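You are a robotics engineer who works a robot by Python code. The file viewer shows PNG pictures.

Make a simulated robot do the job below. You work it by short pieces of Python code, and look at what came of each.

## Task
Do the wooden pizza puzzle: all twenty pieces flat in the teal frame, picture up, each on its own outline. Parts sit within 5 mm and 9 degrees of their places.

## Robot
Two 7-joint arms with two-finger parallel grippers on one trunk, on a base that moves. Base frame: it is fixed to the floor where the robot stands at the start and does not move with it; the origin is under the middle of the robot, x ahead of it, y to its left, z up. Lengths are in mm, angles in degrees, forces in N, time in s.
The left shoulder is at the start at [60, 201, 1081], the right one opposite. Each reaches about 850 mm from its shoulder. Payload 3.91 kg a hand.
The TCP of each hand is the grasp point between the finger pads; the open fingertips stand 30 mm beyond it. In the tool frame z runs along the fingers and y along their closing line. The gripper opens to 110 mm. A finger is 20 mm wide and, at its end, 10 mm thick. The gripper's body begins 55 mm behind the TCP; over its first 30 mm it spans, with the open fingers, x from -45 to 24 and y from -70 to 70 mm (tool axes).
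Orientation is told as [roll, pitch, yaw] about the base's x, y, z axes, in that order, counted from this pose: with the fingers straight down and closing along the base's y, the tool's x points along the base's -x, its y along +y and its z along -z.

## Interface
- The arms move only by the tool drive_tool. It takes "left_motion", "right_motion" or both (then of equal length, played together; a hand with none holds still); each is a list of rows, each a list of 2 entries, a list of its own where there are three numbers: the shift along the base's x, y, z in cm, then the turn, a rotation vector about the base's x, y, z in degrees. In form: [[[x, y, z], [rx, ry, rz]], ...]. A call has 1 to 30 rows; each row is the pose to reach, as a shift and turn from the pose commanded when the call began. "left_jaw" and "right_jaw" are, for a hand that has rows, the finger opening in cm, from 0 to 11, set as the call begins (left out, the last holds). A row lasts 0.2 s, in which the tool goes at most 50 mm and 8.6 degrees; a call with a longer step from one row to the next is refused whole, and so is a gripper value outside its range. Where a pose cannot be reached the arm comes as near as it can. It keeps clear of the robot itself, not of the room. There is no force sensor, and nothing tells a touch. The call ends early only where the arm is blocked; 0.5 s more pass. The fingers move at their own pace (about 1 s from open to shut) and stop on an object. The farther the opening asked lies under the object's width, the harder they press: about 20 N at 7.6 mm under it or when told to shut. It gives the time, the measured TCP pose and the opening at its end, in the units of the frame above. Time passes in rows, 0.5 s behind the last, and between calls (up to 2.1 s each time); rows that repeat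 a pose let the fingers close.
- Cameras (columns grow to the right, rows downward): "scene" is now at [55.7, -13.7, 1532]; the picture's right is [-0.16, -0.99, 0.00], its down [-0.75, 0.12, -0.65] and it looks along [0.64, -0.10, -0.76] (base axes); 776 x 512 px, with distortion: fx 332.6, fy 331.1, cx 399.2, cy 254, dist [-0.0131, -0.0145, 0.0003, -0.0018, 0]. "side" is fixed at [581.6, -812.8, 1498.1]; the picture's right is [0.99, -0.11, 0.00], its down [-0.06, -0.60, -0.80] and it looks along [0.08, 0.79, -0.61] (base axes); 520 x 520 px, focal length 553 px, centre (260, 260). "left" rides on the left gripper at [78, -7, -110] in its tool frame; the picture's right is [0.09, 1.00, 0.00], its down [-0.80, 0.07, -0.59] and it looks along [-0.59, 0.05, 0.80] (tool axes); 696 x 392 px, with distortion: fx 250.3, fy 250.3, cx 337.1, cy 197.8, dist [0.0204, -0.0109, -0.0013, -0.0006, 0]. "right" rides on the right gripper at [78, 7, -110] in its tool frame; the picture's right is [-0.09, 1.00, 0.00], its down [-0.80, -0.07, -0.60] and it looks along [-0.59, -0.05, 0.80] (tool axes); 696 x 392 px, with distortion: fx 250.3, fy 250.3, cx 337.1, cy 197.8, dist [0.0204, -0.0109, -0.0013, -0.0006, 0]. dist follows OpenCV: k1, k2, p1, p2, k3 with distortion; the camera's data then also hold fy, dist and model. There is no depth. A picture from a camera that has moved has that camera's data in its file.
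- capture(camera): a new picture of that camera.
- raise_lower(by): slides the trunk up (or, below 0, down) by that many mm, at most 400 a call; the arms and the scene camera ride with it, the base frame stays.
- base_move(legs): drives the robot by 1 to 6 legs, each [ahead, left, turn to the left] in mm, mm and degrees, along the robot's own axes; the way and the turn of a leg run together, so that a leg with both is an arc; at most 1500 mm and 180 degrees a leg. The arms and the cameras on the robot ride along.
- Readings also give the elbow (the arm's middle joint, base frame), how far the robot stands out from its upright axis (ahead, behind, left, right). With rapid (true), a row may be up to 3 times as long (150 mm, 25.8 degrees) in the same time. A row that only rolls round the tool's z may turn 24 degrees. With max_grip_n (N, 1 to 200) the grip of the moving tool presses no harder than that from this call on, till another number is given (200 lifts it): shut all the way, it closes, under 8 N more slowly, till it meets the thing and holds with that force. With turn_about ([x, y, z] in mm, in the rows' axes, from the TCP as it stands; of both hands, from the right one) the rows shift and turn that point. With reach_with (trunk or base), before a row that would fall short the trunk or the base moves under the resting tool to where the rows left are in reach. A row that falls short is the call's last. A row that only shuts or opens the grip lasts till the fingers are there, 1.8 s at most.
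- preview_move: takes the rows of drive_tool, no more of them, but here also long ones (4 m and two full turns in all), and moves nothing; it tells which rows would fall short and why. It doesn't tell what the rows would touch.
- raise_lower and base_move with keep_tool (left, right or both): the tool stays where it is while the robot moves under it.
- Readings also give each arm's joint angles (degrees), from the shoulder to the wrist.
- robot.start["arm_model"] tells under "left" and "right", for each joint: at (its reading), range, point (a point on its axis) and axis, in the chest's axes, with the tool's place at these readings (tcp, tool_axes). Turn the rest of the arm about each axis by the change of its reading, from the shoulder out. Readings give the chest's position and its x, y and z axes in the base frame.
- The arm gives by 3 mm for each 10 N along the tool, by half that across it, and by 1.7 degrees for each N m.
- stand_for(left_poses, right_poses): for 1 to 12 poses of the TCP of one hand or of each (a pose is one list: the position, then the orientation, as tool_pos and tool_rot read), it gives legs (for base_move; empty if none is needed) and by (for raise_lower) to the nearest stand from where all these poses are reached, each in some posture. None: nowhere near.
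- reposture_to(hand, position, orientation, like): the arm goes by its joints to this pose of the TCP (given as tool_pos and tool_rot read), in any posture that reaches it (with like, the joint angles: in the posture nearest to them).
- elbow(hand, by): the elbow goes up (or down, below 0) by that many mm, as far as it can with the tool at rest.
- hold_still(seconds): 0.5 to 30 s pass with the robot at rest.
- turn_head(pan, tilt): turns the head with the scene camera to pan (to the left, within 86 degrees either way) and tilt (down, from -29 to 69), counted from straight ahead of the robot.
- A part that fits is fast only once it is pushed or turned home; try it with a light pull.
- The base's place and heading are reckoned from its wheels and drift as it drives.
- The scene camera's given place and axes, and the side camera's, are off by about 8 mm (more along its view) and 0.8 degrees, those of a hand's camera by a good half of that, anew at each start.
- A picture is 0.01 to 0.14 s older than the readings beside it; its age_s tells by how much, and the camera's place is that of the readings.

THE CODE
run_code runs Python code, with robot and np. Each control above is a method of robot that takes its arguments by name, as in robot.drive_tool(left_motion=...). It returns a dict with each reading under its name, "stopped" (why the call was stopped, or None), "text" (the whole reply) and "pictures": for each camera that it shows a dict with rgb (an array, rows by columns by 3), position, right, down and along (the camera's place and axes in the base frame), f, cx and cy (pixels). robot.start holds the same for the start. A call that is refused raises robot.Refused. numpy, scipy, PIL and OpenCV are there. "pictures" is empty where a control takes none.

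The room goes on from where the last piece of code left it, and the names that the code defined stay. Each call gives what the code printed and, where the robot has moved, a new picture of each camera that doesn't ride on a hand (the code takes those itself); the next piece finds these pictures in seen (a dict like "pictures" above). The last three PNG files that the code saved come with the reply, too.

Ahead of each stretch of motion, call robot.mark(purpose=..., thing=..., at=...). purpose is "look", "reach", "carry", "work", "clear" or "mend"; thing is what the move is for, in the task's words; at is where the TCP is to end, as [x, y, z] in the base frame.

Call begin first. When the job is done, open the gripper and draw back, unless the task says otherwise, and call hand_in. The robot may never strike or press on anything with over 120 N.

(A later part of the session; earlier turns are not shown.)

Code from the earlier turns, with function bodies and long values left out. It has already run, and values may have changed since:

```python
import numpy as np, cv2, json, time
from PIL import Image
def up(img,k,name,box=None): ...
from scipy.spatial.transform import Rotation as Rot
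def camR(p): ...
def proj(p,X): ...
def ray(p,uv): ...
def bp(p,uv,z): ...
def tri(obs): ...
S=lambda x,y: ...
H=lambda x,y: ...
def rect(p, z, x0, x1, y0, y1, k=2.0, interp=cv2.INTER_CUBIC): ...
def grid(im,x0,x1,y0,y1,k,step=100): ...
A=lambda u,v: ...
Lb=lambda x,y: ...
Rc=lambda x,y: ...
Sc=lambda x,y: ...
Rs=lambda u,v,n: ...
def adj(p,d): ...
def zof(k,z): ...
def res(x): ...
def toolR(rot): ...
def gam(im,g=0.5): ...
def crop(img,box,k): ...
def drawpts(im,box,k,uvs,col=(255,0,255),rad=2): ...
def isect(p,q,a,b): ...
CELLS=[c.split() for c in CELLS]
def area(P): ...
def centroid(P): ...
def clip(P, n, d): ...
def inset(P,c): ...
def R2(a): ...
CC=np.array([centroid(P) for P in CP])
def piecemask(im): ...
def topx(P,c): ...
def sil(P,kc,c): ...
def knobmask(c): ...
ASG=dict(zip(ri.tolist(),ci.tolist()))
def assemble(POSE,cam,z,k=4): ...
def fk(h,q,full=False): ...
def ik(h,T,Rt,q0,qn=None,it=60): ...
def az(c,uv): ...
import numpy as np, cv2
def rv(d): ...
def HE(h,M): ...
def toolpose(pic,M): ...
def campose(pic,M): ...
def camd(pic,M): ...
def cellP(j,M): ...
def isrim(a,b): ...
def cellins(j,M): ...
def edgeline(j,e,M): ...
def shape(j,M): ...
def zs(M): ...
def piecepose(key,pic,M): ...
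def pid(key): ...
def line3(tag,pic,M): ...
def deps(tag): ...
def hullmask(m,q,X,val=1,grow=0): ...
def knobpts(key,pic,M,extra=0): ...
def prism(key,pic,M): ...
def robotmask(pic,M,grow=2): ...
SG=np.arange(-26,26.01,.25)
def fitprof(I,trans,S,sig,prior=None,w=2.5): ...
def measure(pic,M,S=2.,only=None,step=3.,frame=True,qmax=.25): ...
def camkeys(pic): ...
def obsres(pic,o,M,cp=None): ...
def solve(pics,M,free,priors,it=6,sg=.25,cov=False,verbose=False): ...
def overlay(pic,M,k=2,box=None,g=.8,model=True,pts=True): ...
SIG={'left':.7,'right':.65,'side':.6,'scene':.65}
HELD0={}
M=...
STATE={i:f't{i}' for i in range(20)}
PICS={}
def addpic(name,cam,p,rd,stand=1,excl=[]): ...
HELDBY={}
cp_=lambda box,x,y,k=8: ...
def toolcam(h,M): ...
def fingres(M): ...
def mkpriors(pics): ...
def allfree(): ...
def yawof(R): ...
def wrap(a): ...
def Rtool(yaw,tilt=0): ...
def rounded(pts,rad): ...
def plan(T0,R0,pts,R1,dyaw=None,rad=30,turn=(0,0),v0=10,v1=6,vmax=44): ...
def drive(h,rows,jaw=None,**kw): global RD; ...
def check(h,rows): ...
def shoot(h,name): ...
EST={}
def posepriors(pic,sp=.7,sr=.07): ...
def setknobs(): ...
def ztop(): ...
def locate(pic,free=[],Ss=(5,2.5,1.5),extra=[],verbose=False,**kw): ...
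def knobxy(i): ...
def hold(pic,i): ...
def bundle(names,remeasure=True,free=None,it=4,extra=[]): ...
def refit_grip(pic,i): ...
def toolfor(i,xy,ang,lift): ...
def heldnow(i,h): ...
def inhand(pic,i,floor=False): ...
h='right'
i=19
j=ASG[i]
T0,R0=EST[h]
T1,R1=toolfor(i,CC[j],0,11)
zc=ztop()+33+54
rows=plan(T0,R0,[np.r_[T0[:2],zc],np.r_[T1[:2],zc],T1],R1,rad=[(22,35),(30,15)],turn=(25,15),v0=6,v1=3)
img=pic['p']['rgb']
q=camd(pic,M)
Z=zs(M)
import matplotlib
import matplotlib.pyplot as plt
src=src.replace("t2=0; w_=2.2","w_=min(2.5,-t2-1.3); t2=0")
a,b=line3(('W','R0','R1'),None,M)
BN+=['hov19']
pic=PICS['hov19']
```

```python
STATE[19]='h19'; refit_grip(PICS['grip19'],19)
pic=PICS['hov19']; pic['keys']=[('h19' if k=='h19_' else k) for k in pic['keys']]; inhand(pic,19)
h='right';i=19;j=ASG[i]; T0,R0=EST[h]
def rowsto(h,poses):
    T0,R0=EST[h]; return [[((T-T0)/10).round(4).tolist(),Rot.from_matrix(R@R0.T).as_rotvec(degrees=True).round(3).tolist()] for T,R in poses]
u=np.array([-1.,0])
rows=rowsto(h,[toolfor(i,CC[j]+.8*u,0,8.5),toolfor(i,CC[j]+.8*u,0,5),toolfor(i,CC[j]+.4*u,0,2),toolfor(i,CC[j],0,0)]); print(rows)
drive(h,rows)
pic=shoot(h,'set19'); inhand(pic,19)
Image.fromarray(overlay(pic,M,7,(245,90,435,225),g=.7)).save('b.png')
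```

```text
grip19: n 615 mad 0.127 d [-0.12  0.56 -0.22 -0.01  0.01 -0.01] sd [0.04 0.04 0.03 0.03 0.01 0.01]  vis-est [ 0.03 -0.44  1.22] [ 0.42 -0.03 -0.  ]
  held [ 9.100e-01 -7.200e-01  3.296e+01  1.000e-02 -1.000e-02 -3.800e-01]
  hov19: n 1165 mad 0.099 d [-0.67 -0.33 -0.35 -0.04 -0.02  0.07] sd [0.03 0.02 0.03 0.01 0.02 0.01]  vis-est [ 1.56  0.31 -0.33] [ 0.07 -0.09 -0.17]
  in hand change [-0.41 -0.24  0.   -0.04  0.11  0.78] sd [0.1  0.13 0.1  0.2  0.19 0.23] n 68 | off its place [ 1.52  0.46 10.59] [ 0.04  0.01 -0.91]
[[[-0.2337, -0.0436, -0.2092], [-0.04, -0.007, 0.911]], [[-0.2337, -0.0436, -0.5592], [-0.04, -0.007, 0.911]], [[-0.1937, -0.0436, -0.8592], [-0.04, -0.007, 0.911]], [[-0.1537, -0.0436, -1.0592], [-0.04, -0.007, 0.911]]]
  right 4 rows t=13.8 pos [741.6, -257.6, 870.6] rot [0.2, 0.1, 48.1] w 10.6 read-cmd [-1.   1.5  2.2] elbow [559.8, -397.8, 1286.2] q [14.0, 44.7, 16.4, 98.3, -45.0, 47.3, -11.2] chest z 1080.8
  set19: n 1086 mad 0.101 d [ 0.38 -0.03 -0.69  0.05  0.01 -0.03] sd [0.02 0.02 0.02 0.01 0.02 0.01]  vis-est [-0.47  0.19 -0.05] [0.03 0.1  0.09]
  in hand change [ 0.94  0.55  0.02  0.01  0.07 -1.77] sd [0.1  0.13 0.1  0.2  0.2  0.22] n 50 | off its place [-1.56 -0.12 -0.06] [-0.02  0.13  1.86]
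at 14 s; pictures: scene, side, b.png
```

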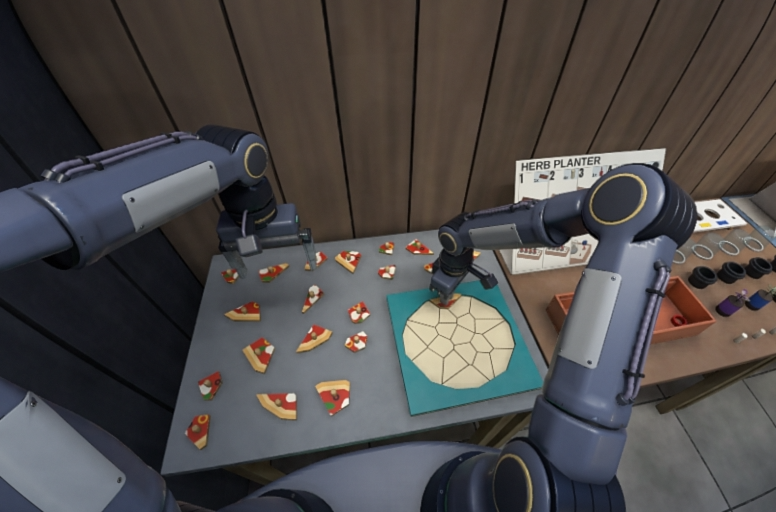

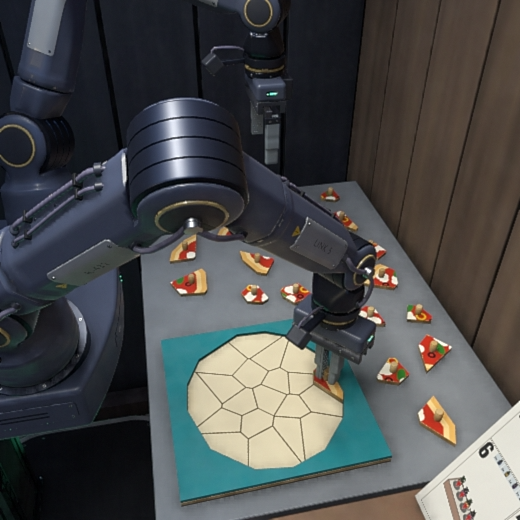

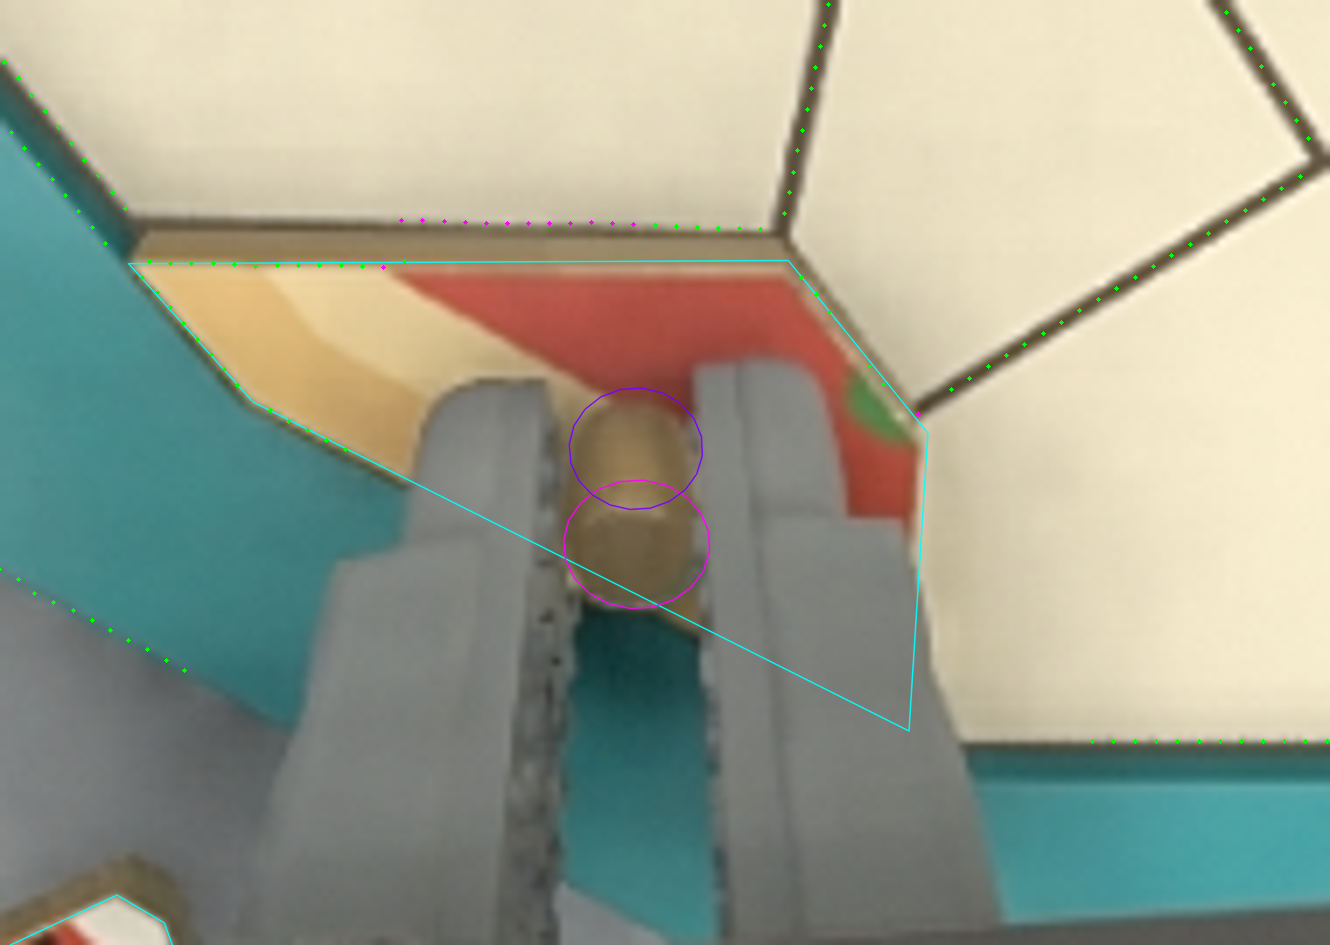

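```python
src=src.replace("    if tag[0] in 'PQ':\n        T,R=piecepose","""    if tag[0]=='T':
        T,R=piecepose(tag[1],pic,M); a,b=TS[tag[2]]; return T+a@R[:,:2].T,T+b@R[:,:2].T
    if tag[0] in 'PQ':
        T,R=piecepose""")
src=src.replace("def deps(tag):\n","def deps(tag):\n    if tag[0]=='T': return ['z',tag[1]]\n")
src=src.replace("    return (o['x']@n)/np.hypot(n[0],n[1])*pic['p']['f']","    return (o['x']*n).sum(1)/np.hypot(n[...,0],n[...,1])*pic['p']['f']")
src=src.replace("return (o['x']@nv)/np.hypot(nv[0],nv[1])*pic['p']['f']","return (o['x']*nv).sum(1)/np.hypot(nv[...,0],nv[...,1])*pic['p']['f']")
src=src.replace("hand=o['tag'][0] in 'PQ' and","hand=o['tag'][0] in 'PQT' and")
# pieces in the hand or in the frame are tracked by their print
src=src.replace("""        others=np.zeros_like(base)
        if k[0]=='f':""","""        if k[0]!='t' or k in pic.get('tex',[]):
            tp=pic.get('tpl',{}).get(pid(k),TPL.get(pid(k)))
            if tp is not None:
                o=meastex(pic,M,q,img,k,tp,occ,S)
                if o is not None: out.append(o)
            if k[0]!='t': continue
        others=np.zeros_like(base)
        if k[0]=='f':""")
src+=r'''
def prof(img,u,n):
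    t=np.array([-n[1],n[0]]); g=(u+SG[:,None,None]*n+np.array([-.7,0,.7])[None,:,None]*t).astype(np.float32)
    return cv2.remap(img,g[...,0],g[...,1],cv2.INTER_CUBIC,borderMode=cv2.BORDER_REPLICATE).mean(1).astype(float)
def maketpl(pic,M,key,margin=1.6):
    """edges of the print, in the piece's frame; margin<0 takes the outer edges too"""
    q=camd(pic,M); img=pic['p']['rgb'].astype(np.float32); occ=robotmask(pic,M,3)
    for k in pic['keys']: hullmask(occ,q,knobpts(k,pic,M,1.),1,2)
    if key[0]!='h':
        for k in pic['keys']:
            if k[0]=='h': hullmask(occ,q,prism(k,pic,M)[0],1,3)
    X,ids=prism(key,pic,M); m=np.zeros_like(occ); hullmask(m,q,X,1,2); T,R=piecepose(key,pic,M); Q=shape(ASG[pid(key)],M)[0].astype(np.float32)
    g=cv2.GaussianBlur(img,(0,0),.7); gx=cv2.Sobel(g,cv2.CV_32F,1,0)/8; gy=cv2.Sobel(g,cv2.CV_32F,0,1)/8
    a,b,c=[cv2.GaussianBlur(v.sum(-1),(0,0),.8) for v in(gx*gx,gx*gy,gy*gy)]; th=.5*np.arctan2(2*b,a-c); dis=np.sqrt((a-c)**2+4*b*b); mag=np.sqrt((a+c+dis)/2)
    ys,xs=np.nonzero((m>0)&(occ==0)&(mag>7)&(dis>.8*(a+c))); o=np.argsort(-mag[ys,xs]); used=[]; out=[]
    def onplane(uv):
        d=ray(q,uv); t=((T-q['position'])@R[:,2])/(d@R[:,2]); return ((q['position']+d*t-T)@R)[:2]
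    for y,x in zip(ys[o],xs[o]):
        u=np.array([x,y],float)
        if not(5<x<img.shape[1]-6 and 5<y<img.shape[0]-6): continue
        if used and np.min(np.linalg.norm(np.array(used)-u,axis=1))<1.9: continue
        n=np.array([np.cos(th[y,x]),np.sin(th[y,x])]); f=fitprof(prof(img,u,n),[0.],1.,SIG[pic['cam']],None,2.)
        if f is None or f[1]>.22: continue
        u=u+f[0]*n
        if used and np.min(np.linalg.norm(np.array(used)-u,axis=1))<1.7: continue
        p=onplane(u)
        if margin>0 and cv2.pointPolygonTest(Q,(float(p[0]),float(p[1])),True)<margin: continue
        t=onplane(u+.5*np.array([-n[1],n[0]]))-p; t/=np.linalg.norm(t); nw=np.array([t[1],-t[0]])
        if nw@(onplane(u+.5*n)-p)<0: nw=-nw
        dc=np.log(np.maximum(f[2][:,1],0)+25)-np.log(np.maximum(f[2][:,0],0)+25); used.append(u); out.append(np.r_[p,t,nw,dc])
    return np.array(out).reshape(-1,9)
def mergetpl(a,b):
    if a is None or not len(a): return b
    if not len(b): return a
    d=np.linalg.norm(b[:,None,:2]-a[None,:,:2],axis=2).min(1); return np.vstack([a,b[d>1.2]])
def meastex(pic,M,q,img,key,tp,occ,S):
    T,R=piecepose(key,pic,M); X=T+tp[:,:2]@R[:,:2].T; c=(X-q['position'])@camR(q); Hh,Ww=img.shape[:2]
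    ok=(c[:,2]>20)&(np.hypot(c[:,0],c[:,1])<1.7*c[:,2])
    if ok.sum()<3: return None
    tp=tp[ok];X=X[ok]; uv=proj(q,X); tg=proj(q,X+.1*tp[:,2:4]@R[:,:2].T)-uv; tg/=np.linalg.norm(tg,axis=1)[:,None]; nn=np.stack([tg[:,1],-tg[:,0]],1)
    sc=((proj(q,X+.1*tp[:,4:6]@R[:,:2].T)-uv)*nn).sum(1)/.1; nn*=np.sign(sc)[:,None]; pts=[];wt=[];keep=[]
    for k,(u,n) in enumerate(zip(uv,nn)):
        if not(4<u[0]<Ww-5 and 4<u[1]<Hh-5) or abs(sc[k])<pic.get('minsc',.7): continue
        ch=np.round(u+np.linspace(-2,2,5)[:,None]*n).astype(int)
        if occ[ch[:,1],ch[:,0]].any(): continue
        I=prof(img,u,n); d0=0
        if S>1.5:
            Lg=np.log(np.maximum(I,0)+25); sco=(Lg[10:]-Lg[:-10])@tp[k,6:9]; s=SG[5:-5]; w=np.abs(s)<=S; d0=s[w][np.argmax(sco[w]*(1-.3*(s[w]/S)**2))]; I=prof(img,u+d0*n,n)
        f=fitprof(I,[0.],min(S,1.25),SIG[pic['cam']],None,2.)
        if f is None or f[1]>.3: continue
        dc=np.log(np.maximum(f[2][:,1],0)+25)-np.log(np.maximum(f[2][:,0],0)+25); a,b=np.linalg.norm(dc),np.linalg.norm(tp[k,6:9])
        if dc@tp[k,6:9]<.8*a*b or not .4<a/b<2.5: continue
        pts.append(u+(d0+f[0])*n); wt.append(1/(1+f[1]/.1)); keep.append(k)
    if len(pts)<3: return None
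    pts=np.array(pts); d=ray(q,pts)@camR(q); TS.append((tp[keep,:2],tp[keep,:2]+tp[keep,2:4]))
    return dict(tag=('T',key,len(TS)-1),uv=pts,x=d/d[:,2:],w=np.array(wt)*2)
'''
TS=[];TPL={}; exec(src); open('vis.py','w').write(src)
def nobs(pic,key): return sum(len(o['x']) for o in pic['obs'] if o['tag'][1]==key)
def gripfit(i,prepic,atpic,pic):
    """in-hand pose from the shift of the piece between the open and the shut fingers"""
    tk=[k for k in atpic['keys'] if pid(k)==i][0]
    pic['tpl']={i:maketpl(atpic,M,tk,-1)}; TPL[i]=mergetpl(maketpl(atpic,M,tk),maketpl(prepic,M,tk))
    STATE[i]=tk; pic['keys']=[tk if pid(k)==i else k for k in pic['keys']]
    others=[k for k in pic['keys'] if k!=tk]; locate(pic,Ss=(3,1.5),only=others)
    key=hold(pic,i); TPL[i]=mergetpl(TPL[i],maketpl(pic,M,key)); p=M[key]
    print('  template',len(pic['tpl'][i]),len(TPL[i]),'knob in tool',(p[:3]+(rv(p[3:6])@HELD0[key])[:,:2]@M[f'k{i}']).round(2)); return key
key=gripfit(19,PICS['pre19b'],PICS['at19b'],PICS['grip19'])
for n in('hov19','set19'):
    pic=PICS[n]; pic['keys']=[STATE[19] if pid(k)==19 else k for k in pic['keys']]; inhand(pic,19)
Image.fromarray(np.vstack([overlay(PICS[n],M,7,(245,115,435,205),g=.7) for n in('grip19','set19')])).save('b.png')
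```

```text
grip19: n 542 mad 0.118 d [-0.12  0.56 -0.22 -0.01  0.01 -0.01] sd [0.04 0.04 0.03 0.03 0.01 0.01]  vis-est [ 0.03 -0.44  1.22] [ 0.42 -0.03 -0.  ]
  grip19: n 664 mad 0.121 d [-0.12  0.56 -0.22 -0.01  0.01 -0.01] sd [0.04 0.04 0.03 0.03 0.01 0.01]  vis-est [ 0.03 -0.44  1.22] [ 0.42 -0.03 -0.  ]
  held [ 8.500e-01 -6.800e-01  3.296e+01 -1.000e-02  0.000e+00 -2.500e-01] change [ 0.19 -0.34  0.   -0.01  0.   -0.25] sd [0.07 0.12 0.1  0.2  0.2  0.17] n 122
  template 147 44 knob in tool [ 0.47  0.24 32.96]
  hov19: n 1108 mad 0.094 d [-0.67 -0.33 -0.35 -0.04 -0.02  0.07] sd [0.03 0.02 0.03 0.01 0.02 0.01]  vis-est [ 1.56  0.31 -0.33] [ 0.07 -0.09 -0.17]
  in hand change [ 0.07 -0.06  0.    0.    0.   -0.09] sd [0.27 0.28 0.1  0.2  0.2  0.55] n 15 | off its place [ 1.08  0.3  10.59] [ 0.08 -0.09 -0.04]
  set19: n 1052 mad 0.095 d [ 0.37 -0.03 -0.69  0.05  0.01 -0.03] sd [0.02 0.02 0.02 0.01 0.02 0.01]  vis-est [-0.47  0.19 -0.05] [0.03 0.1  0.09]
  in hand change [ 0.04 -0.07  0.   -0.    0.    0.02] sd [0.27 0.28 0.1  0.2  0.2  0.55] n 15 | off its place [-0.94 -0.02 -0.04] [0.07 0.01 0.94]
at 14 s; pictures: b.png
```

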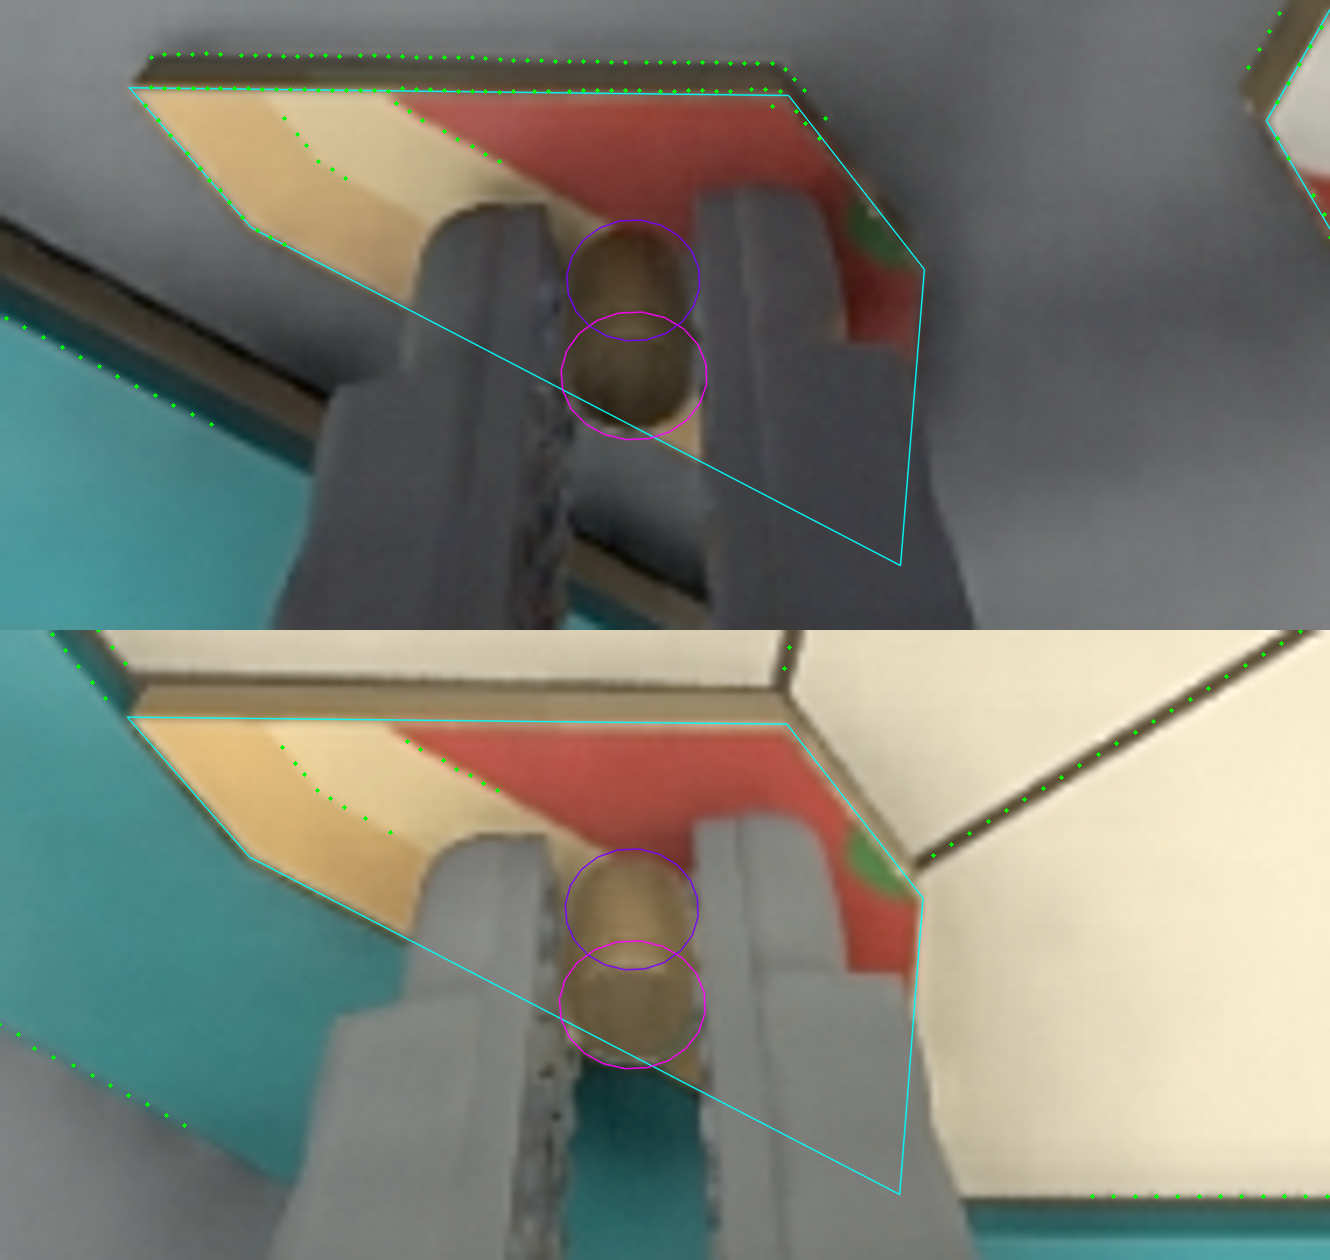

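```python
h='right';i=19;j=ASG[i]
rows=rowsto(h,[toolfor(i,CC[j],0,0)]); print(rows)
drive(h,rows)
pic=shoot(h,'set19b'); e,a=inhand(pic,19)
src=src.replace("[(0,30.5,13.5,11,10.5),(-50,8,21,18,12),(-60,-40,30,30,16)]","[(6,30.2,12,10.8,10.2),(-50,9,20,16,11),(-60,-44,30,30,16)]").replace("def robotmask(pic,M,grow=2)","def robotmask(pic,M,grow=1)").replace("occ=robotmask(pic,M,3)","occ=robotmask(pic,M,2)"); exec(src)
def showmask(pic,box,k):
    m=robotmask(pic,M); im=overlay(pic,M,k,box,g=.7); mm=cv2.resize(m[box[1]:box[3],box[0]:box[2]],None,fx=k,fy=k,interpolation=cv2.INTER_NEAREST)
    cs_,_=cv2.findContours(mm,cv2.RETR_LIST,cv2.CHAIN_APPROX_NONE); cv2.drawContours(im,cs_,-1,(255,0,0),1); return im
Image.fromarray(showmask(pic,(245,100,435,245),7)).save('b.png')
```

```text
[[[0.0952, 0.0064, 0.0041], [-0.074, -0.007, -0.944]]]
  right 1 rows t=14.2 pos [743.4, -258.6, 870.4] rot [0.2, 0.4, 47.1] w 10.6 read-cmd [-0.1  0.5  2. ] elbow [558.3, -394.8, 1287.5] q [13.5, 44.9, 16.0, 97.9, -44.9, 47.7, -10.1] chest z 1080.7
  set19b: n 1054 mad 0.100 d [ 0.67  0.96 -0.52 -0.06 -0.02 -0.03] sd [0.02 0.02 0.02 0.01 0.02 0.01]  vis-est [0.38 0.48 0.28] [-0.38  0.07 -0.05]
  in hand change [-0.   -0.02  0.   -0.    0.    0.01] sd [0.27 0.28 0.1  0.2  0.2  0.55] n 15 | off its place [0.35 0.25 0.28] [-0.38  0.07 -0.06]
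at 14 s; pictures: scene, side, b.png
```

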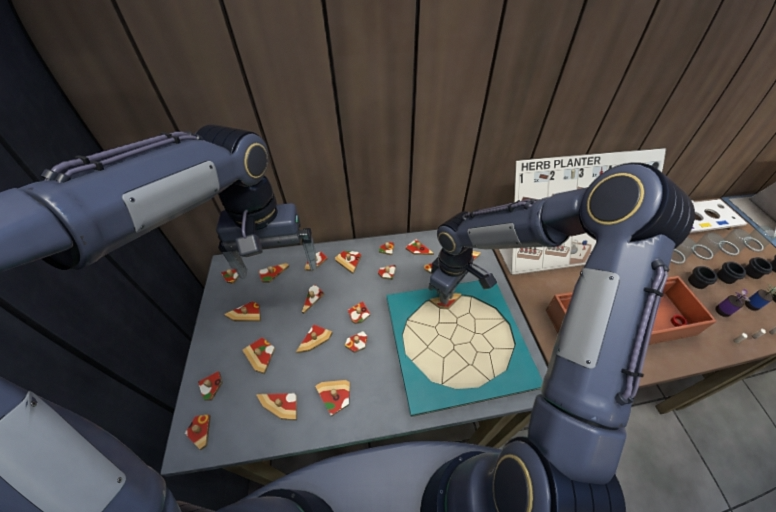

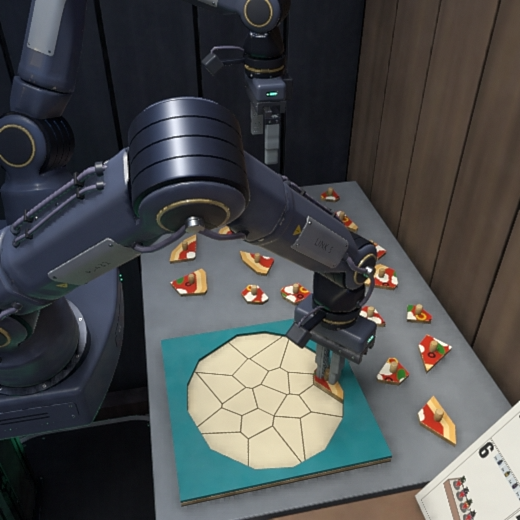

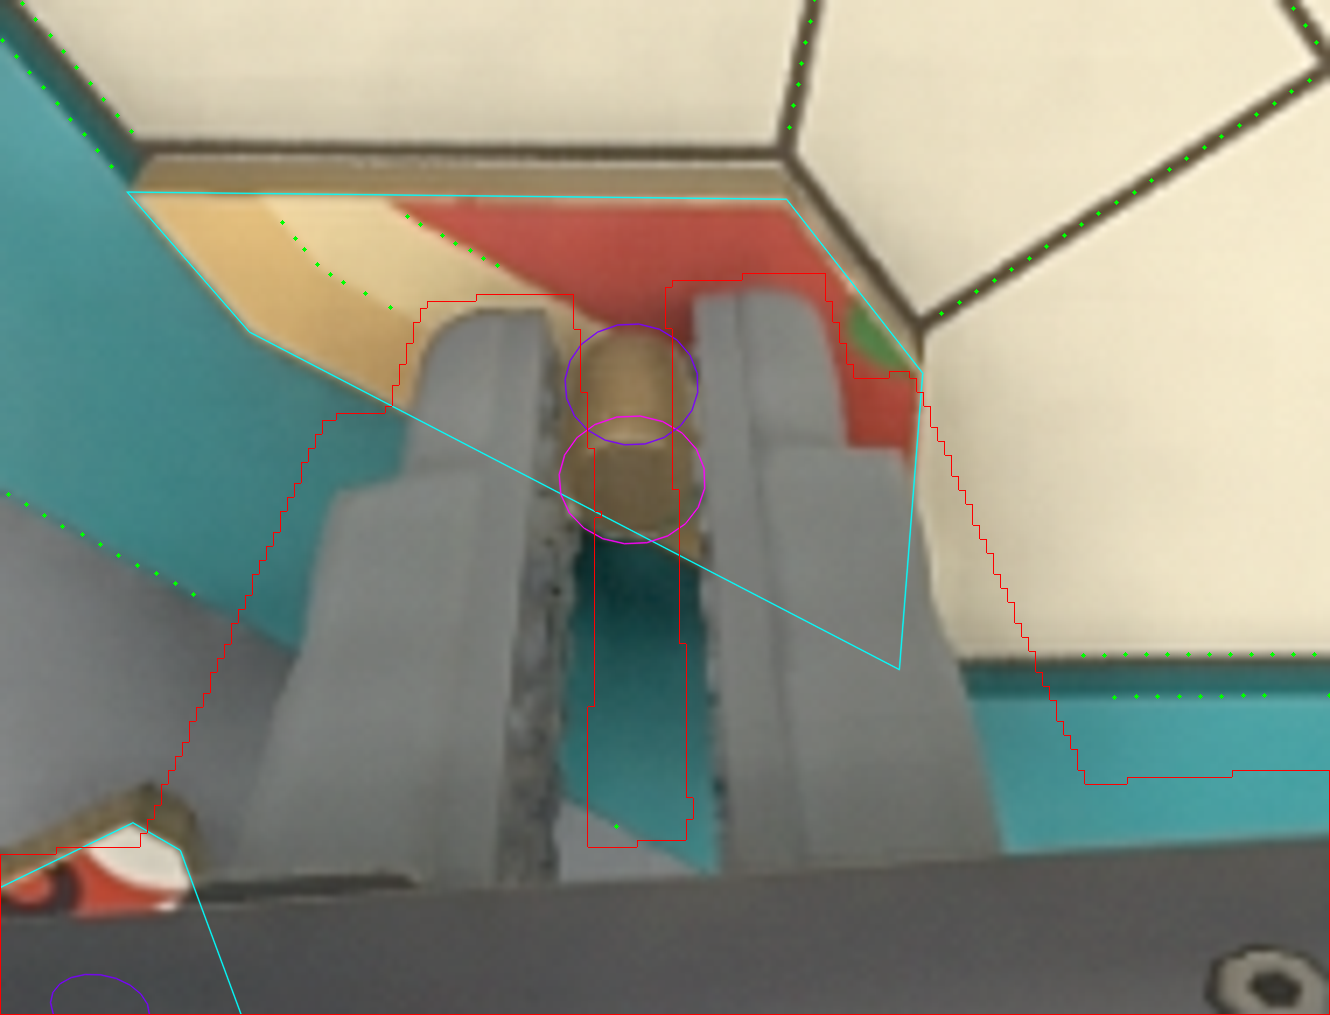

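```python
def fpose(i,h):
    key=STATE[i]; p=M[key]; T,R=EST[h]; Tp=T+R@p[:3]; Rp=R@rv(p[3:6])@HELD0[key]; return np.r_[Tp[:2],np.degrees(np.arctan2(Rp[1,0],Rp[0,0]))]
def release(h,i,name=None):
    v=fpose(i,h)
    robot.mark(purpose='clear',thing='puzzle piece set on its outline',at=EST[h][0].round().tolist())
    drive(h,[[[0,0,0],[0,0,0]]],jaw=24)
    key=f'f{i}'
    while key in M: key+='_x'
    M[key]=v.copy(); STATE[i]=key; pic=shoot(h,name or f'rel{i}')
    sd=locate(pic,[key],Ss=(3,1.5,1.5),extra=[([key],lambda M:(M[key]-v)/[.4,.4,.5])])
    print('  released: off',(M[key]-np.r_[CC[ASG[i]],0]).round(2),'shift',(M[key]-v).round(2),'sd',sd[key].round(2),'n',nobs(pic,key)); return pic
pic=release('right',19)
Image.fromarray(showmask(pic,(245,100,435,245),7)).save('b.png')
from scipy.optimize import linprog
def adjacency():
    E=[]
    for j,c in enumerate(CELLS):
        Q,ids=shape(j,M)
        for m,e in enumerate(ids):
            a,b=c[e],c[(e+1)%len(c)]; n=edgeline(j,e,M)[2]
            if isrim(a,b): k=-1
            else: k=[k for k,c2 in enumerate(CELLS) if k!=j and a in c2 and b in c2][0]
            for p in (Q[m],Q[(m+1)%len(Q)]): E.append((j,k,n,p+CC[j]))
    return E
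def lin(j,n,p): r=p-CC[j]; return np.array([n[0],n[1],np.radians(1)*(n[1]*r[0]-n[0]*r[1])])
def layout(order,fixed,E=None,g0=.55,cap=1.8,lim=1.5):
    """order: cells still to fill; fixed: {cell: offset}. Gives entry and final offsets and the entry play of each"""
    E=E or adjacency(); m=len(order); ix={j:k for k,j in enumerate(order)}; n=13*m+1+m; A_=[];b_=[]
    for j,k,nv,p in E:
        if j not in ix or (k in ix and ix[k]>ix[j]): continue
        for ent in(0,1):
            row=np.zeros(n); o=13*ix[j]; row[o+3*ent:o+3*ent+3]=lin(j,nv,p); rhs=1.0
            if k in ix: row[13*ix[k]:13*ix[k]+3]-=lin(k,nv,p)
            elif k>=0: rhs+=lin(k,nv,p)@fixed[k]
            if ent: row[o+6]=1
            else: rhs-=g0; row[13*m+1+ix[j]]=-1
            A_.append(row);b_.append(rhs)
    c=np.zeros(n); c[13*m]=-3; c[13*m+1:]=8; bd=[]
    for k in range(m):
        o=13*k; c[o+6]=-1; c[o+7:o+10]=[.06,.06,.1]; c[o+10:o+13]=[.1,.1,.3]
        row=np.zeros(n); row[13*m]=1; row[o+6]=-1; A_.append(row); b_.append(0)
        for d in range(3):
            for s in(-1,1):
                row=np.zeros(n); row[o+d]=s; row[o+7+d]=-1; A_.append(row); b_.append(0)
                row=np.zeros(n); row[o+3+d]=s; row[o+d]=-s; row[o+10+d]=-1; A_.append(row); b_.append(0)
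        bd+=[(-lim,lim)]*2+[(-.8,.8)]+[(-3,3)]*2+[(-1,1)]+[(None,cap)]+[(0,None)]*6
    r=linprog(c,A_ub=np.array(A_),b_ub=b_,bounds=bd+[(None,cap)]+[(0,None)]*m,method='highs')
    return -r.fun,{j:(r.x[13*k+3:13*k+6],r.x[13*k:13*k+3],r.x[13*k+6]) for j,k in ix.items()}
def fixedoff(): return {ASG[i]:M[k]-np.r_[CC[ASG[i]],0] for i,k in STATE.items() if k[0]=='f'}
E=adjacency(); rng=np.random.default_rng(0); INV={j:i for i,j in ASG.items()}
Rr=[13,15,18,9,6]; Ll=[8,7,5,3,2,4,14,17,0,11,10,12,19,16]; fx=fixedoff(); best=layout(Rr+Ll,fx,E)[0]; print(best); t0=time.time()
while time.time()-t0<40:
    a,b=list(Rr),list(Ll); l=a if rng.random()<.2 else b; x_=l.pop(rng.integers(len(l))); l.insert(rng.integers(len(l)+1),x_)
    s_=layout(a+b,fx,E)[0]
    if s_>=best-1e-9: best,Rr,Ll=s_,a,b
print(best,Rr,Ll); LY=layout(Rr+Ll,fx,E)[1]
for j in Rr+Ll: print(INV[j],j,LY[j][0].round(2),LY[j][1].round(2),round(LY[j][2],2))
```

```text
right 1 rows t=15.2 pos [742.5, -259.2, 869.2] rot [0.2, 0.4, 47.1] w 23.9 read-cmd [-1.  -0.1  0.8] elbow [556.6, -392.8, 1284.9] q [13.5, 44.9, 15.9, 97.9, -44.9, 47.6, -10.1] chest z 1080.7
  rel19: n 1077 mad 0.102 d [ 0.26  0.26 -0.17 -0.08  0.01 -0.03] sd [0.02 0.02 0.02 0.01 0.02 0.01]  vis-est [-0.16 -0.18 -0.85] [ 0.01  0.06 -0.  ]
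  released: off [0.2  0.18 0.2 ] shift [-0.15 -0.07  0.26] sd [0.11 0.26 0.3 ] n 24
28.901346748874488
30.13955163106417 [13, 18, 6, 9, 15] [0, 8, 2, 10, 12, 19, 3, 7, 11, 5, 16, 4, 14, 17]
3 13 [-0.69  0.01 -0.  ] [-0.63  0.01 -0.  ] 1.8
1 18 [ 0.32  0.08 -0.  ] [ 0.32  0.08 -0.  ] 1.8
0 6 [ 0.63  0.55 -0.  ] [-0.34 -0.31 -0.  ] 1.8
2 9 [ 0.32  1.07 -0.  ] [ 0.32 -0.   -0.  ] 1.8
4 15 [-1.45 -0.19 -0.  ] [-0.2  -0.19 -0.  ] 1.8
5 0 [-0.27  0.08 -0.  ] [ 0.14 -0.   -0.  ] 1.14
17 8 [ 0.16  0.   -0.  ] [ 0.16  0.   -0.  ] 1.14
6 2 [-1.14 -1.3  -0.  ] [ 0. -0. -0.] 1.8
14 10 [ 1.92  0.45 -0.  ] [-0.41  0.19 -0.  ] 1.8
7 12 [-2.36  0.02 -0.  ] [ 0.68  0.14 -0.  ] 1.8
11 19 [ 0.09  0.55 -0.  ] [ 0.09 -0.32 -0.  ] 1.14
10 3 [-2.2  -0.13 -0.  ] [ 0.37 -0.25 -0.  ] 1.8
16 7 [ 0.29 -0.15 -0.  ] [-0.23 -0.15 -0.  ] 1.2
13 11 [ 0.02 -0.16 -0.  ] [ 0.02 -0.16 -0.  ] 1.14
18 5 [ 0.6   1.16 -0.  ] [-0.   -0.45 -0.  ] 1.8
15 16 [ 1.39 -2.17 -0.  ] [-0. -0. -0.] 1.8
9 4 [-0.28  1.88 -0.  ] [ 0.06 -0.47 -0.  ] 1.8
8 14 [-0.03 -0.3  -0.  ] [-0.03 -0.3  -0.  ] 1.14
12 17 [-0.08 -0.29 -0.  ] [-0.08 -0.29 -0.  ] 1.18
at 15 s; pictures: scene, side, b.png
```

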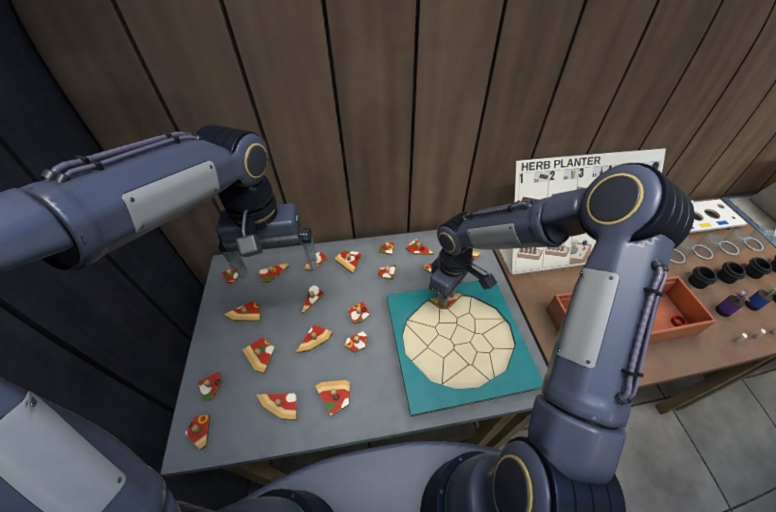

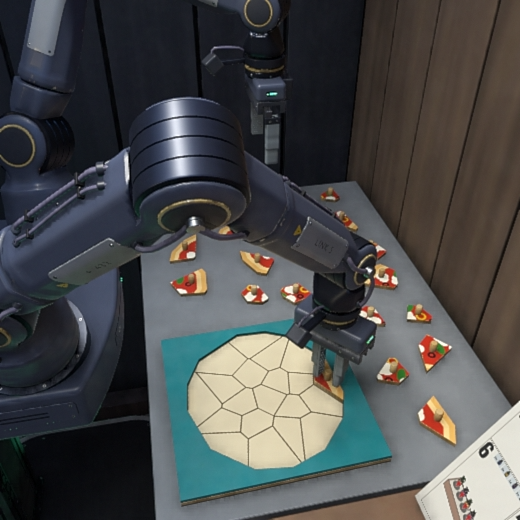

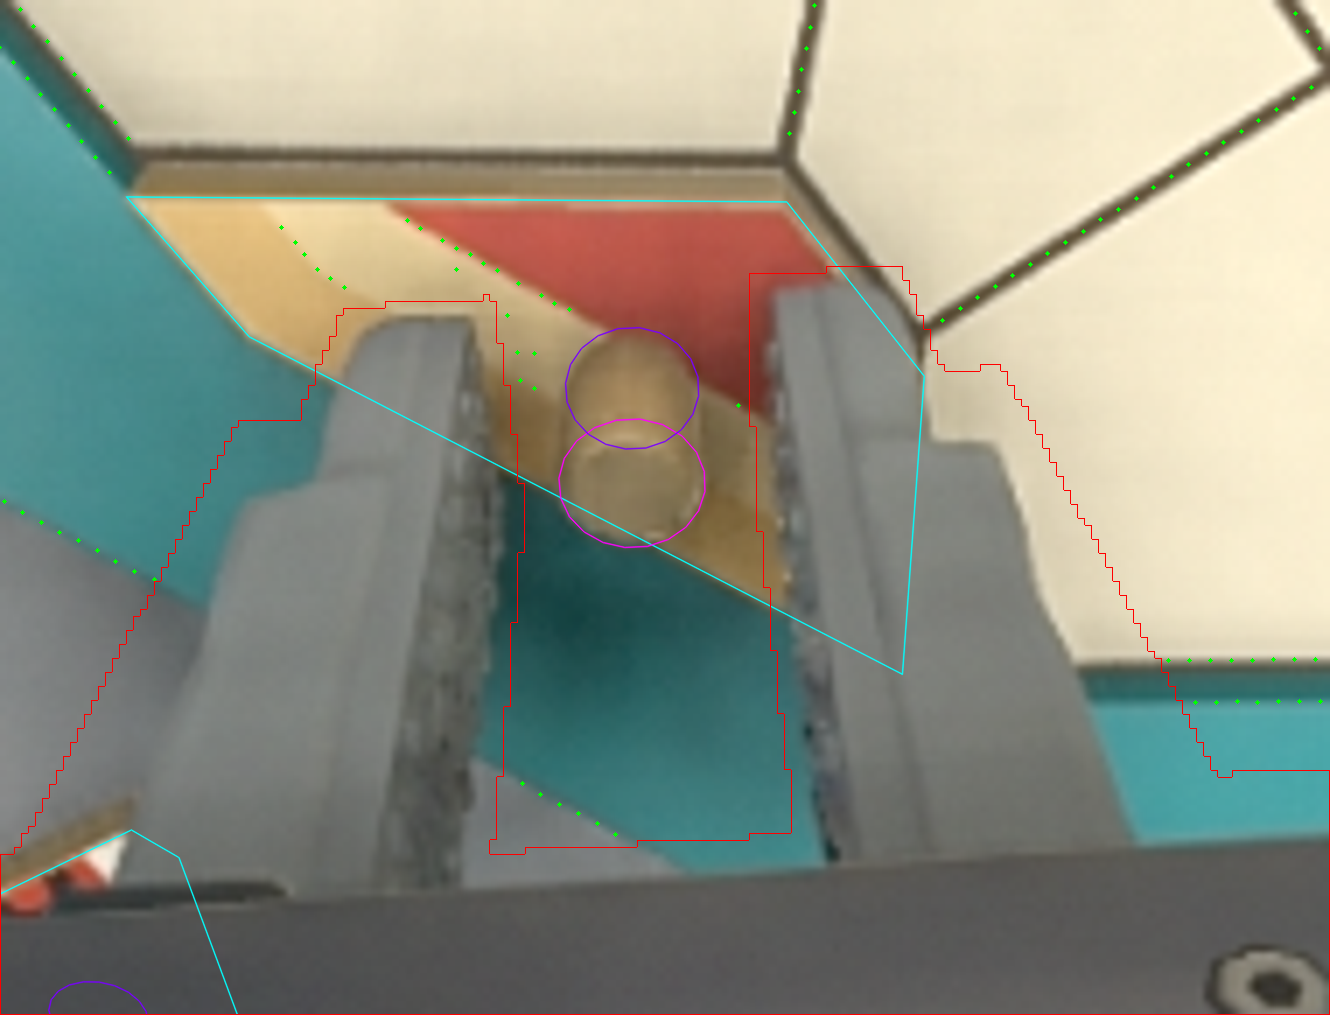

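```python
src=src.replace("used.append(u); out.append(np.r_[p,t,nw,dc])","used.append(u)\n        if margin>0 and np.linalg.norm(dc-dc.mean())<.1+.12*abs(dc.mean()): continue\n        out.append(np.r_[p,t,nw,dc])"); exec(src)
TPL[19]=TPL[19][np.linalg.norm(TPL[19][:,6:]-TPL[19][:,6:].mean(1,keepdims=True),axis=1)>.1+.12*np.abs(TPL[19][:,6:].mean(1))]; print(len(TPL[19]))
def score(order):
    L=layout(order,fx,E)[1]; return sum(np.exp(-(v[2]/.55)**2/2) for v in L.values())
for opt in ([15],[15,17,19,5,8]):
    res_=[]
    for seed in range(3):
        rng=np.random.default_rng(seed); a,b=list(Rr),list(Ll); cur=score(a+b); bs=(cur,a,b); t0=time.time()
        while time.time()-t0<14:
            a2,b2=list(a),list(b); j=(a+b)[rng.integers(19)]; l=a2 if j in a2 else b2; l.remove(j)
            if j in opt: l=a2 if rng.random()<.5 else b2
            l.insert(rng.integers(len(l)+1),j); s_=score(a2+b2)
            if s_<cur-.012*(1-(time.time()-t0)/14)*np.log(rng.random()):
                cur,a,b=s_,a2,b2
                if cur<bs[0]: bs=(cur,a,b)
        L=layout(bs[1]+bs[2],fx,E)[1]; print(opt,round(bs[0],3),bs[1],bs[2],[(j,round(float(v[2]),2)) for j,v in L.items() if v[2]<1.7])
```

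```text
17
[15] 0.493 [9, 13, 18, 6] [10, 0, 11, 2, 8, 12, 7, 3, 17, 19, 5, 15, 16, 14, 4] [(8, 1.17), (7, 1.22), (19, 1.17), (5, 1.17), (14, 1.53), (4, 1.56)]
[15] 0.502 [18, 13, 9, 6] [10, 0, 2, 8, 11, 12, 7, 19, 15, 16, 17, 5, 3, 4, 14] [(8, 1.17), (7, 1.22), (19, 1.17), (5, 1.17), (4, 1.56), (14, 1.45)]
[15] 0.49 [9, 18, 6, 13] [8, 7, 2, 10, 17, 3, 5, 4, 0, 11, 14, 16, 15, 12, 19] [(8, 1.17), (7, 1.22), (5, 1.17), (4, 1.62), (12, 1.54), (19, 1.17)]
[15, 17, 19, 5, 8] 0.329 [8, 13, 6, 9, 18] [10, 0, 11, 2, 3, 7, 12, 19, 15, 5, 17, 4, 14, 16] [(7, 1.19), (19, 1.19), (17, 1.42), (4, 1.55), (14, 1.68), (16, 1.64)]
[15, 17, 19, 5, 8] 0.393 [6, 8, 9, 18, 13, 5] [2, 3, 10, 11, 19, 4, 17, 7, 14, 16, 15, 0, 12] [(19, 1.21), (17, 1.24), (7, 1.21), (14, 1.62), (16, 1.66), (0, 1.62), (12, 1.4)]
[15, 17, 19, 5, 8] 0.346 [8, 9, 6, 13, 5, 18] [7, 10, 17, 2, 0, 11, 12, 19, 15, 16, 3, 14, 4] [(7, 1.21), (17, 1.31), (19, 1.21), (14, 1.65), (4, 1.44)]
at 15 s; pictures: none, as the robot has not moved
```

```python
def offs(n):
    p_=PICS[n]; T,R=toolpose(p_,M); return T-p_['cmd'][0],Rot.from_matrix(R@p_['cmd'][1].T).as_rotvec(degrees=True)
for n in ['pre19','at19','pre19b','at19b','grip19','hov19','set19','set19b','rel19']: print(n,offs(n)[0].round(2),offs(n)[1].round(2),(PICS[n]['Tc']-toolpose(PICS[n],M)[0]).round(1),(PICS[n]['Tr']-toolpose(PICS[n],M)[0]).round(1))
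RORD=[13,9,18,6]; LORD=[10,0,11,2,8,12,7,3,17,19,5,15,16,14,4]
def grasppose(i,yaw,tilt=0):
    R=Rtool(yaw,tilt); t=np.radians(abs(tilt))
    # the pads' middle on the knob, the lowest fingertip corner 3.5 mm over the piece
    tipz=3.5+10*np.sin(t); mid=np.r_[knobxy(i),ztop()+10.5]; zc=30-(10.5-tipz)/np.cos(t)
    return mid-R@np.array([0,0,zc]),R
def approach(h,i,yaw,tilt=0,what='puzzle piece',dyaw=None,via=[],jaw=None):
    T0,R0=EST[h]; Tg,Rg=grasppose(i,yaw,tilt); T1=Tg+[0,0,27]; zc=max(T0[2]+38,T1[2]+14) if T0[2]<900 else None
    pts=([np.r_[T0[:2],zc]] if zc else [])+list(via)+[np.r_[T1[:2],zc or T1[2]+40],T1]
    rad=([(17,40)] if zc else [])+[(60,60)]*len(via)+[(60,13) if zc else (100,38)]
    rows=plan(T0,R0,pts,Rg,dyaw=dyaw,rad=rad,turn=(22 if zc else 0,6),v0=9,v1=5); check(h,rows)
    robot.mark(purpose='reach',thing=what,at=Tg.round().tolist())
    drive(h,rows,jaw=jaw); name=f'pre{i}'
    while name in PICS: name+='b'
    pic=shoot(h,name); key=STATE[i]; v=M[key].copy()
    locate(pic,[key],Ss=(5,2.5,1.5),extra=[([key],lambda M:(M[key]-v)/[.3,.3,.4])])
    r=np.concatenate([obsres(pic,o,M) for o in pic['obs'] if o['tag'][1]==key]+[np.zeros(0)]); print('  piece',i,'moved in model',(M[key]-v).round(2),'n',len(r),'mad',(1.48*np.median(np.abs(r))).round(2))
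    GP[i]=dict(yaw=yaw,tilt=tilt,pre=pic,what=what); return pic
GP={}
print(Rtool(5,10)[:,2])
pic=approach('right',3,5,10,'puzzle piece (small, pepper ring) by the back wall')
Image.fromarray(overlay(pic,M,2)).save('a.png')
```

```text
pre19 [-0.15  0.42  1.68] [ 0.14 -0.16 -0.1 ] [-1.2 -0.   0.9] [-0.2  1.4  0.4]
at19 [-1.04 -0.11  1.73] [-0.    0.14  0.15] [-0.4 -0.5  0.3] [-0.6  0.3 -0.1]
pre19b [-1.57  0.72  1.62] [-0.09 -0.05 -0.13] [-0.6 -0.3  0.6] [0.2 0.4 0.4]
at19b [-1.62  0.76  0.92] [-0.28 -0.14  0.1 ] [1.7 0.  1.5] [ 0.4  0.4 -1.6]
grip19 [-1.89  0.27  1.55] [ 0.17 -0.15  0.09] [-0.6 -1.1  0.7] [ 0.8  0.  -0.2]
hov19 [-0.43  0.49  1.09] [ 0.22  0.07 -0.05] [ 0.4 -0.5  0.4] [0.9 1.1 0.3]
set19 [-0.9   0.68  1.05] [0.25 0.18 0.04] [-0.7 -0.8  0.2] [-0.1  0.9  1.2]
set19b [-0.52  1.16  1.32] [-0.12  0.24 -0.01] [-1.7 -1.2  0.4] [ 0.4 -0.7  0.7]
rel19 [-0.68  0.98  0.47] [-0.11  0.3  -0.02] [-0.1  0.6  0. ] [-0.4 -1.1  0.3]
[ 0.17298739  0.01513444 -0.98480775]
  right 9 rows t=17.4 pos [931.1, -122.1, 889.1] rot [0.0, -10.2, 5.1] w 23.9 read-cmd [-1.   1.2  0.4] elbow [631.8, -260.5, 1198.6] q [-6.4, 70.4, 8.9, 46.4, -34.6, 60.4, 23.8] chest z 1081.0
  pre3: n 484 mad 0.298 d [-0.67 -0.01  0.25 -0.06 -0.05  0.01] sd [0.09 0.08 0.06 0.03 0.08 0.01]  vis-est [-1.5  -0.18  0.15] [-0.06 -0.24  0.12]
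  piece 3 moved in model [0.16 0.17 0.36] n 53 mad 0.26
at 17 s; pictures: scene, side, a.png
```

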